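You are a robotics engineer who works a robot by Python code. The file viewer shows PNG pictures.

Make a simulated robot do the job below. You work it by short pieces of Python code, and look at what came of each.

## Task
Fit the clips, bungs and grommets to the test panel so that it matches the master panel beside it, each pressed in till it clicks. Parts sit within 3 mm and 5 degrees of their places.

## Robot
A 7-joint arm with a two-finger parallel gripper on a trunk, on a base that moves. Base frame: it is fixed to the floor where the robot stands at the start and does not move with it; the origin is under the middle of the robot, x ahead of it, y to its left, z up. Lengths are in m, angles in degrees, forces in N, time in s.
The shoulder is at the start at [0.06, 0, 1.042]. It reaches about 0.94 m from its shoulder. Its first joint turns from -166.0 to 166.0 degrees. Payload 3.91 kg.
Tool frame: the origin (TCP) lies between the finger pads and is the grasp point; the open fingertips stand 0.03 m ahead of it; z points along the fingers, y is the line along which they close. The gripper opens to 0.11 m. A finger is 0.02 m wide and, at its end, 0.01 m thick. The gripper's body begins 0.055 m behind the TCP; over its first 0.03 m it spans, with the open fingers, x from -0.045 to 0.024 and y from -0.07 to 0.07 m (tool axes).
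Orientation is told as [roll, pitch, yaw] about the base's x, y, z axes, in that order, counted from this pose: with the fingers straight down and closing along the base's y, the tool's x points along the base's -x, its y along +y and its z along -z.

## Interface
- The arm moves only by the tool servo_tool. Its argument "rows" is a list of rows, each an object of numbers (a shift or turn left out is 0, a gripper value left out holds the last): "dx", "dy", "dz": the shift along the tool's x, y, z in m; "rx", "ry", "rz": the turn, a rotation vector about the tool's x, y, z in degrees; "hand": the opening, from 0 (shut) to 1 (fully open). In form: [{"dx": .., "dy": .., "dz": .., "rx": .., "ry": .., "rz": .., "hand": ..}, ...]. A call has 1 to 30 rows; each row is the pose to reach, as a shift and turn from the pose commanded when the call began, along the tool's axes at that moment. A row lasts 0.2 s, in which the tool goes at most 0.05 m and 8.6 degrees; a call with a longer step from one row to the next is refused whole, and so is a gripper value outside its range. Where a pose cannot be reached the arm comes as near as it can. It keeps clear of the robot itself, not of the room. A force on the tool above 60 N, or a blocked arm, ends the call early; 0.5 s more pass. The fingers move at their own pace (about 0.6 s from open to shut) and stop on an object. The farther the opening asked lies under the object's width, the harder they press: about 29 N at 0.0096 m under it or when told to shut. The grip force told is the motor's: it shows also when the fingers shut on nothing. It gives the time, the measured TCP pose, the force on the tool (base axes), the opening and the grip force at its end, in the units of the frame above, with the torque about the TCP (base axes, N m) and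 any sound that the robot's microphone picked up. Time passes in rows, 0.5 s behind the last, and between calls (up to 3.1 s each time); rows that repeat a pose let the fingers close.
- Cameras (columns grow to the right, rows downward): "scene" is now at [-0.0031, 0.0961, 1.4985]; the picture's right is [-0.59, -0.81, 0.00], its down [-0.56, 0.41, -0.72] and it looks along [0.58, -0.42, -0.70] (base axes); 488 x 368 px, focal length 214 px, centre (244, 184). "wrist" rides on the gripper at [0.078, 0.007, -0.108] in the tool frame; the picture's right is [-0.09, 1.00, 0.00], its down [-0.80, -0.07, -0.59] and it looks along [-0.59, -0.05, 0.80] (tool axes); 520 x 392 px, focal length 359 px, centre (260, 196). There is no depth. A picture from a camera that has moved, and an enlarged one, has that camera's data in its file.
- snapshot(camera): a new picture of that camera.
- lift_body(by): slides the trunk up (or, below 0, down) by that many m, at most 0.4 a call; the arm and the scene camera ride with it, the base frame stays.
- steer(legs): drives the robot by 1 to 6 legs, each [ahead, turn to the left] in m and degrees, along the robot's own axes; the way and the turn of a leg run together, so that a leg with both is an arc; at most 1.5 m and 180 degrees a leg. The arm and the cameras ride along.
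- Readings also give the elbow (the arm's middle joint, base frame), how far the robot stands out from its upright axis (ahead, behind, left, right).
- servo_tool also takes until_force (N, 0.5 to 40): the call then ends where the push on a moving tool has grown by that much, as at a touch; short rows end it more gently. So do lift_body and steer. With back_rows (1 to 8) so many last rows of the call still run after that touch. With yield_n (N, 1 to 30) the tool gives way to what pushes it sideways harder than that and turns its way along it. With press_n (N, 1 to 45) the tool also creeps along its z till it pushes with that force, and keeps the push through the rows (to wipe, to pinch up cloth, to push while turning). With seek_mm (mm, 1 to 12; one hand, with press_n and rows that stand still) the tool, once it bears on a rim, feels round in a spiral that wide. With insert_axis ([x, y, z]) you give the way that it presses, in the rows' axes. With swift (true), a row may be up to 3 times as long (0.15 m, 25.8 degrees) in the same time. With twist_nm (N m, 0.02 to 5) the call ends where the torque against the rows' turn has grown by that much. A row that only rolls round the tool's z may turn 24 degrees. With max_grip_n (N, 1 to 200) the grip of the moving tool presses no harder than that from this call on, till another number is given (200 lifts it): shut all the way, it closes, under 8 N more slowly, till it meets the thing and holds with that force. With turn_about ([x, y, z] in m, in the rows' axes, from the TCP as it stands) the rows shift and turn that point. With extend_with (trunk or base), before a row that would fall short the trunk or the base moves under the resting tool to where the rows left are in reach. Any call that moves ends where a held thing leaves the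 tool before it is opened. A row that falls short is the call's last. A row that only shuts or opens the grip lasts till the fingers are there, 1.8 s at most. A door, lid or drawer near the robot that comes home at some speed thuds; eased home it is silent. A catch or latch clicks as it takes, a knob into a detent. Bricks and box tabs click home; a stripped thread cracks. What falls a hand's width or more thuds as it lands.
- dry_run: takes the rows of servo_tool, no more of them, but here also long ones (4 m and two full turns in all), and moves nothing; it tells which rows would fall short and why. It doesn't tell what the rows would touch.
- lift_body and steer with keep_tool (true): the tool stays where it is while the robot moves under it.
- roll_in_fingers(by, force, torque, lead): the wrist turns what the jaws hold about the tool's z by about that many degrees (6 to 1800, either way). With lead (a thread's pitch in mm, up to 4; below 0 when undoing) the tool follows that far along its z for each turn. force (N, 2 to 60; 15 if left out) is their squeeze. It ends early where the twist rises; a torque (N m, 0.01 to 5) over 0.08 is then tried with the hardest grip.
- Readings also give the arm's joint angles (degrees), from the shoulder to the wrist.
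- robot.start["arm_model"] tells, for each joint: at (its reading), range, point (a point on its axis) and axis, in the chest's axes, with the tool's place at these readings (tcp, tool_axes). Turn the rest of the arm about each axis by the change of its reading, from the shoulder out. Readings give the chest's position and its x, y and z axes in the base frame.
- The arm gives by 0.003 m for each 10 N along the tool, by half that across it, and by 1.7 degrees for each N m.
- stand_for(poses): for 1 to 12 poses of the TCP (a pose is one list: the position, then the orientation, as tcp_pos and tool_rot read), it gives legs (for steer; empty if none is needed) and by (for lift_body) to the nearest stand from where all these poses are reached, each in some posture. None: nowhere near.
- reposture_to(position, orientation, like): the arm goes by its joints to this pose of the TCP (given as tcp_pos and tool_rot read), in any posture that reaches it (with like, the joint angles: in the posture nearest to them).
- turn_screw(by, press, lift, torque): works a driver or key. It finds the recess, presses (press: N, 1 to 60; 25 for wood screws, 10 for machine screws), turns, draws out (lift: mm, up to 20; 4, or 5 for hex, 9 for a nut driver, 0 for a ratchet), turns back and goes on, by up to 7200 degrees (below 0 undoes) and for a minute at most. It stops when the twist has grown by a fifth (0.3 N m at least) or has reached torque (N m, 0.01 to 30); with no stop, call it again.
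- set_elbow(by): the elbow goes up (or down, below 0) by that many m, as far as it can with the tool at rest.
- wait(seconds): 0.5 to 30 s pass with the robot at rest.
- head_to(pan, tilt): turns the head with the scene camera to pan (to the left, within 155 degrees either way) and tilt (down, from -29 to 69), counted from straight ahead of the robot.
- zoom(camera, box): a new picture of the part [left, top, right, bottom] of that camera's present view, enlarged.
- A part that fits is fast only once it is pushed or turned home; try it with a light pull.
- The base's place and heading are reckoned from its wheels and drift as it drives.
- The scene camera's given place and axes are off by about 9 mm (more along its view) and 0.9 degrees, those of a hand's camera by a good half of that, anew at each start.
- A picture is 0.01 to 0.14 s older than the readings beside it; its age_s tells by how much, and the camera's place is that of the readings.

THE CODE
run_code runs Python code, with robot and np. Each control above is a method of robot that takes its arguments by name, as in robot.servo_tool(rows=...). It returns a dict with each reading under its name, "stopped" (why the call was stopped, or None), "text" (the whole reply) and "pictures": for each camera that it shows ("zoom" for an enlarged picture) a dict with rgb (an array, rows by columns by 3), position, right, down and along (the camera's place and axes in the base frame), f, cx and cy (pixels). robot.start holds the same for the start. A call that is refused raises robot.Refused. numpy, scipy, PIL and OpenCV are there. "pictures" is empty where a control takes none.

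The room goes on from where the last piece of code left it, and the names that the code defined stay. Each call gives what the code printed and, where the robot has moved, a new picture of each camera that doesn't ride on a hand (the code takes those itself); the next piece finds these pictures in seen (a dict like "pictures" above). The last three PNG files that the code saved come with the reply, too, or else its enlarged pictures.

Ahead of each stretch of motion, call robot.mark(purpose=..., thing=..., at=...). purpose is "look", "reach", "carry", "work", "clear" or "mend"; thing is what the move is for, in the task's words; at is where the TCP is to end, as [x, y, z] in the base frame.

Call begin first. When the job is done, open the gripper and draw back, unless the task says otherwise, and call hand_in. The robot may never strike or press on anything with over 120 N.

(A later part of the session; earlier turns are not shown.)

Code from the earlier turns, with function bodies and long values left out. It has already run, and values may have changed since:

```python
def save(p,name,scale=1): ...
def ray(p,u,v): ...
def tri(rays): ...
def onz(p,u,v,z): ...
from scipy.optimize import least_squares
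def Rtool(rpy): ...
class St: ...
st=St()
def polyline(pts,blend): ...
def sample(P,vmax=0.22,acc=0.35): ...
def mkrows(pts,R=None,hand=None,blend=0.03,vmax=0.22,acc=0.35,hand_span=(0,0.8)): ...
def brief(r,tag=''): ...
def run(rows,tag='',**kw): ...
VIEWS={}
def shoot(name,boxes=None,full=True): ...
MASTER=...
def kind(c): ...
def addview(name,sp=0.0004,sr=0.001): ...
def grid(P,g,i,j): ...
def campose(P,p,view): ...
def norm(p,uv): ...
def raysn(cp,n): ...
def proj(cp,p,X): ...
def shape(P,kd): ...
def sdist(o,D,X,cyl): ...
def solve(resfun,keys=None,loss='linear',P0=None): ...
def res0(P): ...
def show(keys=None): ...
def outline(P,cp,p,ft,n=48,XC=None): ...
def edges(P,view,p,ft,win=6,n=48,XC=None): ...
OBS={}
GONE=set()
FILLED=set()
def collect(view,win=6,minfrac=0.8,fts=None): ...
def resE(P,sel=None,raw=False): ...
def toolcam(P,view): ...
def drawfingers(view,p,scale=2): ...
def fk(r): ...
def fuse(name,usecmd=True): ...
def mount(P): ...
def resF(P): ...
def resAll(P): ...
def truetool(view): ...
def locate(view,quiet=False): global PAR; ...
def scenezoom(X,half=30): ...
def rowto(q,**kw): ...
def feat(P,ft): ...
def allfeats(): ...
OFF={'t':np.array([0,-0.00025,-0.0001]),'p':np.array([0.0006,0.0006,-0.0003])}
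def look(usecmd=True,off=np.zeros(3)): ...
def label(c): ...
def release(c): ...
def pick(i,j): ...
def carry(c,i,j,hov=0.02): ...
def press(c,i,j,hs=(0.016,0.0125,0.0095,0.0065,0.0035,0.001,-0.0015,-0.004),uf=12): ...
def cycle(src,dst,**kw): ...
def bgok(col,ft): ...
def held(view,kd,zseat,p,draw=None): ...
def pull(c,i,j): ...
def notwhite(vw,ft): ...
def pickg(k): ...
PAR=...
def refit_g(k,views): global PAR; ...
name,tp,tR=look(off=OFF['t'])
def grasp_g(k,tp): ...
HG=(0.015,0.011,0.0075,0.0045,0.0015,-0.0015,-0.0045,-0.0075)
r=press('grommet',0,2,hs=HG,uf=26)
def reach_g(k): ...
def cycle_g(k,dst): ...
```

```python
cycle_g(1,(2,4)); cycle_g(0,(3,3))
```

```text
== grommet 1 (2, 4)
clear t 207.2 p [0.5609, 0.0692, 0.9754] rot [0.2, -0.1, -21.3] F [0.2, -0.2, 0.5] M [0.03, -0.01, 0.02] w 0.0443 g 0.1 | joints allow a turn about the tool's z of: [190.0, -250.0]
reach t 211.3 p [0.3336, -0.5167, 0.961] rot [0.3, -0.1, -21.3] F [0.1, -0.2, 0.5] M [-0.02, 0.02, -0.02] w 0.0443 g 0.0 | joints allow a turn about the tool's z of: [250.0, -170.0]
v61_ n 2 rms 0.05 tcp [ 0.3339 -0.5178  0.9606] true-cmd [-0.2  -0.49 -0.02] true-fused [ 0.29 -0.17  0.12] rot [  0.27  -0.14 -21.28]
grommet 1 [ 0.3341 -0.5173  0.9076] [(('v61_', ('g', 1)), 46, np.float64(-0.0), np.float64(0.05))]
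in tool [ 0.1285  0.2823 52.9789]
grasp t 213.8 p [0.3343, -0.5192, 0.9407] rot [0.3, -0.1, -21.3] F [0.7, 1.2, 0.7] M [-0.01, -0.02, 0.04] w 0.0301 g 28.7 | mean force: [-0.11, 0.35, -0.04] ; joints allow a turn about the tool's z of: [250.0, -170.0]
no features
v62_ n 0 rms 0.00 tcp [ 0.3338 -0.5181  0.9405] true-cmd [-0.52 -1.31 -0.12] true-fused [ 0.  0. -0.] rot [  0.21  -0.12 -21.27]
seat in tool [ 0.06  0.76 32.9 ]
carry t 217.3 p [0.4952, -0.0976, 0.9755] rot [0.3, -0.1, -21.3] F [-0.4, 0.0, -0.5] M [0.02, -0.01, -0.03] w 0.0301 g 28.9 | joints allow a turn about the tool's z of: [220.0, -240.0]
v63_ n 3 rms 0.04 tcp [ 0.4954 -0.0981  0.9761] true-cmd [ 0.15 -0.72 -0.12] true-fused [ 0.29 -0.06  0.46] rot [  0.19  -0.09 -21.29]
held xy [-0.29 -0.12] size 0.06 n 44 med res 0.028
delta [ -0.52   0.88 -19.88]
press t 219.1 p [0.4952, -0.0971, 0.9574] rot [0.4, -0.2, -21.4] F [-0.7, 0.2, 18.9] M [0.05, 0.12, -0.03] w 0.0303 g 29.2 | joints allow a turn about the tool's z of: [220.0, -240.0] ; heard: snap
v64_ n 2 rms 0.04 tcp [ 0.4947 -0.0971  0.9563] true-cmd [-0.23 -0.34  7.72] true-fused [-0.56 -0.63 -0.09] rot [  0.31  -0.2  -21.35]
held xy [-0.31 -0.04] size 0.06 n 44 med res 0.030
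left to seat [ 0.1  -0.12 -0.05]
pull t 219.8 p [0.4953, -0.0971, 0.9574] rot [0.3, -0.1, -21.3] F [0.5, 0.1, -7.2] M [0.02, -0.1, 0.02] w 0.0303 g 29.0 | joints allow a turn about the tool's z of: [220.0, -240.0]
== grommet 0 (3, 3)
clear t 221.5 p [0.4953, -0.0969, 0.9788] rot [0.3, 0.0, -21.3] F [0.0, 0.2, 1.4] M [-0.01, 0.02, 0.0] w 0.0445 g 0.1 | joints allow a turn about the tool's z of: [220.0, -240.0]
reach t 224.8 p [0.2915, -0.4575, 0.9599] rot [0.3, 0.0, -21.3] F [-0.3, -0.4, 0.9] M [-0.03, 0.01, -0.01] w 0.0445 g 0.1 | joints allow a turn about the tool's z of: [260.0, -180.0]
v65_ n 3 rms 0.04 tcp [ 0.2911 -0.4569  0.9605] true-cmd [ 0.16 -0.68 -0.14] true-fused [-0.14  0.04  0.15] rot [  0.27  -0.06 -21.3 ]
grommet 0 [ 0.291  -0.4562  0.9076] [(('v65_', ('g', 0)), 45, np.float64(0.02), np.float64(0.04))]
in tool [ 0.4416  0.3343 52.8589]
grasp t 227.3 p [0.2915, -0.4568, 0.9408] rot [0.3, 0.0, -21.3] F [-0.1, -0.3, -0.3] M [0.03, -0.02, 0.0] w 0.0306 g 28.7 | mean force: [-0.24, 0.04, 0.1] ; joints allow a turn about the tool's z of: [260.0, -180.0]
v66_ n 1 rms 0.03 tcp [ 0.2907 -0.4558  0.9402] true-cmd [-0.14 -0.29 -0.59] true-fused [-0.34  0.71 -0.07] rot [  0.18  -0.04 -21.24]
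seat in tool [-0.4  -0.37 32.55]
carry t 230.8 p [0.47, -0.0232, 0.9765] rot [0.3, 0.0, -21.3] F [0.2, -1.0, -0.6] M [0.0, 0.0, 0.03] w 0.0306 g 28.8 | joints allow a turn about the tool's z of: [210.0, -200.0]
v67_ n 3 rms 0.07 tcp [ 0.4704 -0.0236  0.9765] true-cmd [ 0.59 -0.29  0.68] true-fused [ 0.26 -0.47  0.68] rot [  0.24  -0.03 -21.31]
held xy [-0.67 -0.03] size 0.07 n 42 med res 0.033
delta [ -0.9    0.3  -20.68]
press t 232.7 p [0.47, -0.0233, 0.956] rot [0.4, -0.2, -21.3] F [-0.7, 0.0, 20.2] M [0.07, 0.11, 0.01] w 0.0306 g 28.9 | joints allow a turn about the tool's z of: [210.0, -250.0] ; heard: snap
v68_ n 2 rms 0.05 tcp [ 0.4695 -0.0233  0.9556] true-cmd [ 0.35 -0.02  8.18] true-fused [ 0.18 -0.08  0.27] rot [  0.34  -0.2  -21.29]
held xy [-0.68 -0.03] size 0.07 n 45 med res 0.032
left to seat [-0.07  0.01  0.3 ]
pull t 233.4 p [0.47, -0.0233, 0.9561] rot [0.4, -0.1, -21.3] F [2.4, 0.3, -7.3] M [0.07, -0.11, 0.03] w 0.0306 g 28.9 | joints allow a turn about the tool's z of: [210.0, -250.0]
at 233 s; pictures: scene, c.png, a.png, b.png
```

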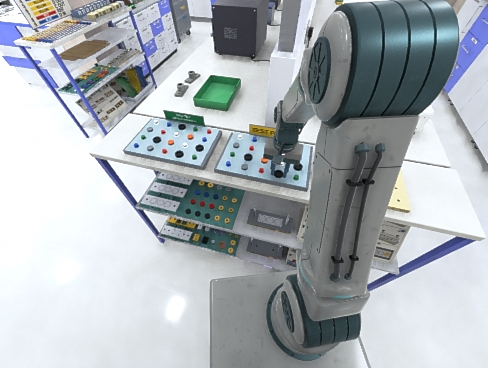

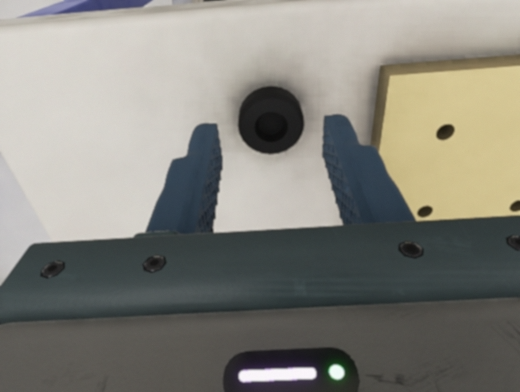

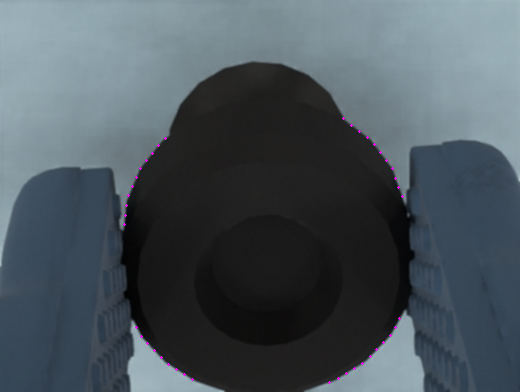

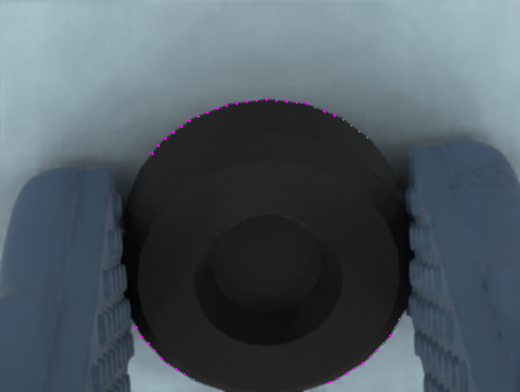

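```python
E=np.array([0.36,-0.27,1.14])
st.hand=0.044/0.11
rows=[dict(hand=0.044/0.11)]+mkrows([[st.p[0],st.p[1],1.03],E],hand=1.0,blend=[(0.045,0.06)],hand_span=(0.2,0.9))
q=robot.dry_run(rows=rows)['text']; print(q); assert 'every row' in q
robot.mark(purpose='clear',thing='grommet',at=list(E))
r=run(rows,'clear')
Zt2=robot.zoom(camera='scene',box=[210,120,316,200])['pictures']['zoom']; Zm2=robot.zoom(camera='scene',box=[120,102,226,182])['pictures']['zoom']
save(Zm2,'a.png',2); save(Zt2,'b.png',2)
VIEWS['s4']={'pics':[Zt2,robot.zoom(camera='scene',box=[314,140,414,216])['pictures']['zoom']],'fts':allfeats()}; addview('s4',0.001,0.002)
for win in (6,3):
    collect('s4',win,0.5); PAR,_,_=solve(lambda P:resE(P,lambda vw,ft:vw=='s4' and notwhite(vw,ft)),['s4'+a+str(k) for a in 'tr' for k in range(3)])
cp=campose(PAR,Zt2,'s4')
for i in range(4):
    line=[]
    for j in range(5):
        if ('s4',('f',i,j)) not in OBS: line.append(MASTER[i][j]+' -'); continue
        p,e=OBS[('s4',('f',i,j))]; X,cyl=feat(PAR,('f',i,j)); o,D=raysn(cp,norm(p,e))
        s=least_squares(lambda x:sdist(o,D,X+[x[0]*1e-3,x[1]*1e-3,0],cyl)*1e3,[0,0],loss='soft_l1',f_scale=0.1)
        line.append('%s %.2f mm'%(MASTER[i][j],np.linalg.norm(s.x)))
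    print(line)
save(robot.snapshot(camera='wrist')['pictures']['wrist'],'c.png',2)
```

```text
every row is in reach
clear t 237.0 p [0.3598, -0.2704, 1.1408] rot [0.0, -0.2, -21.3] F [-0.4, -0.3, -0.3] M [-0.03, 0.02, 0.0] w 0.1094 g 0.0 | joints allow a turn about the tool's z of: [190.0, -150.0]
['white 0.71 mm', 'blue 0.02 mm', 'grommet 0.12 mm', 'green 0.07 mm', 'red 0.04 mm']
['grey 0.07 mm', 'red 0.08 mm', 'white 0.72 mm', 'orange 0.11 mm', 'blue 0.03 mm']
['green 0.08 mm', 'grommet 0.08 mm', 'orange 0.22 mm', 'white 0.77 mm', 'grommet 0.10 mm']
['blue 0.03 mm', 'grey 0.28 mm', 'red 0.05 mm', 'grommet 0.08 mm', 'green 0.05 mm']
at 237 s; pictures: scene, a.png, b.png, c.png
```

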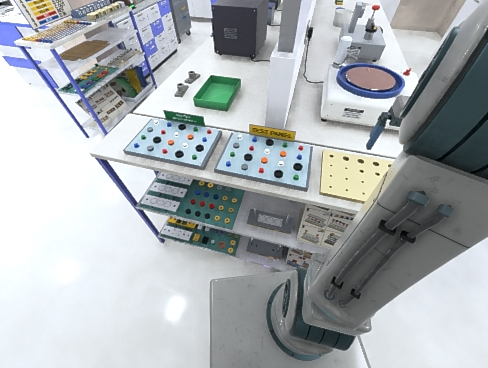

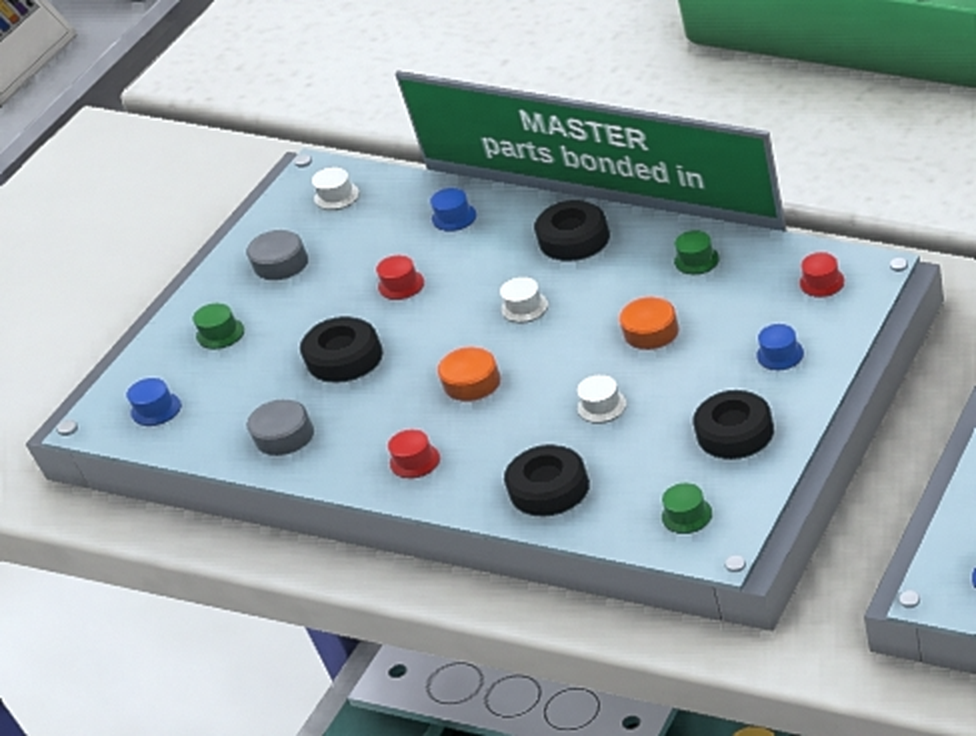

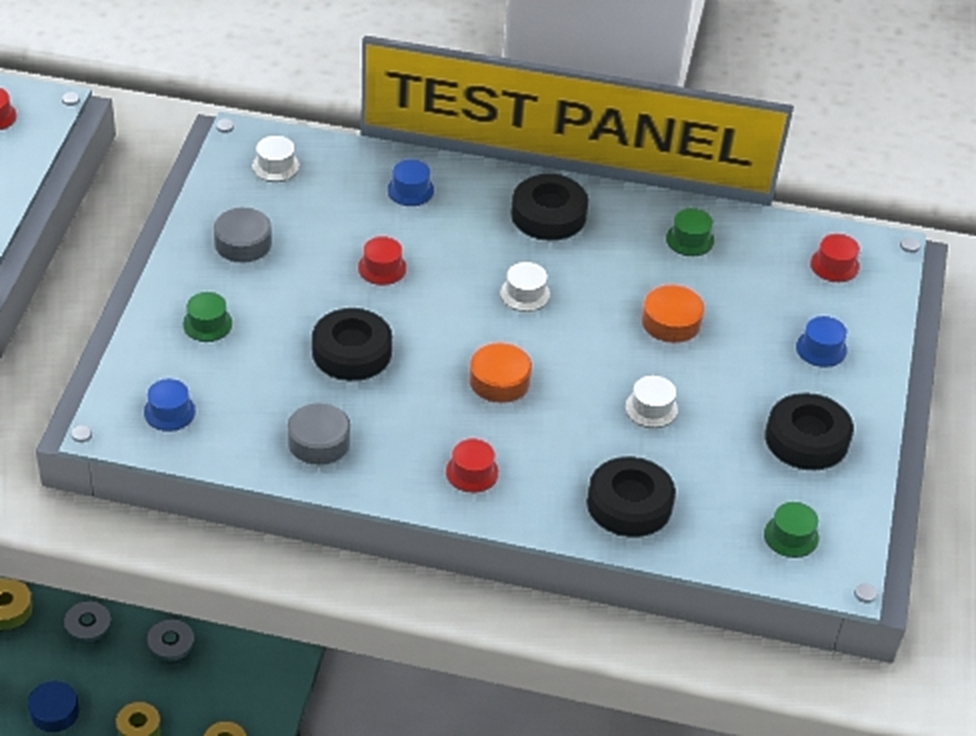

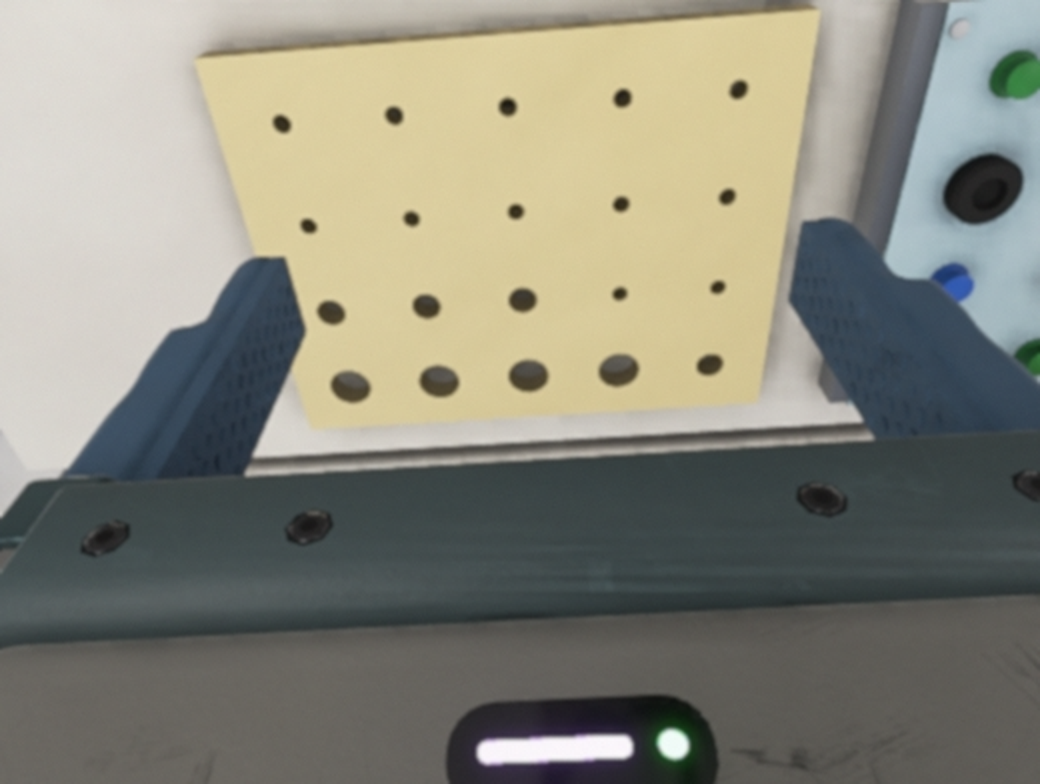

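Request:
hand_in()

```text
Handed in.
```

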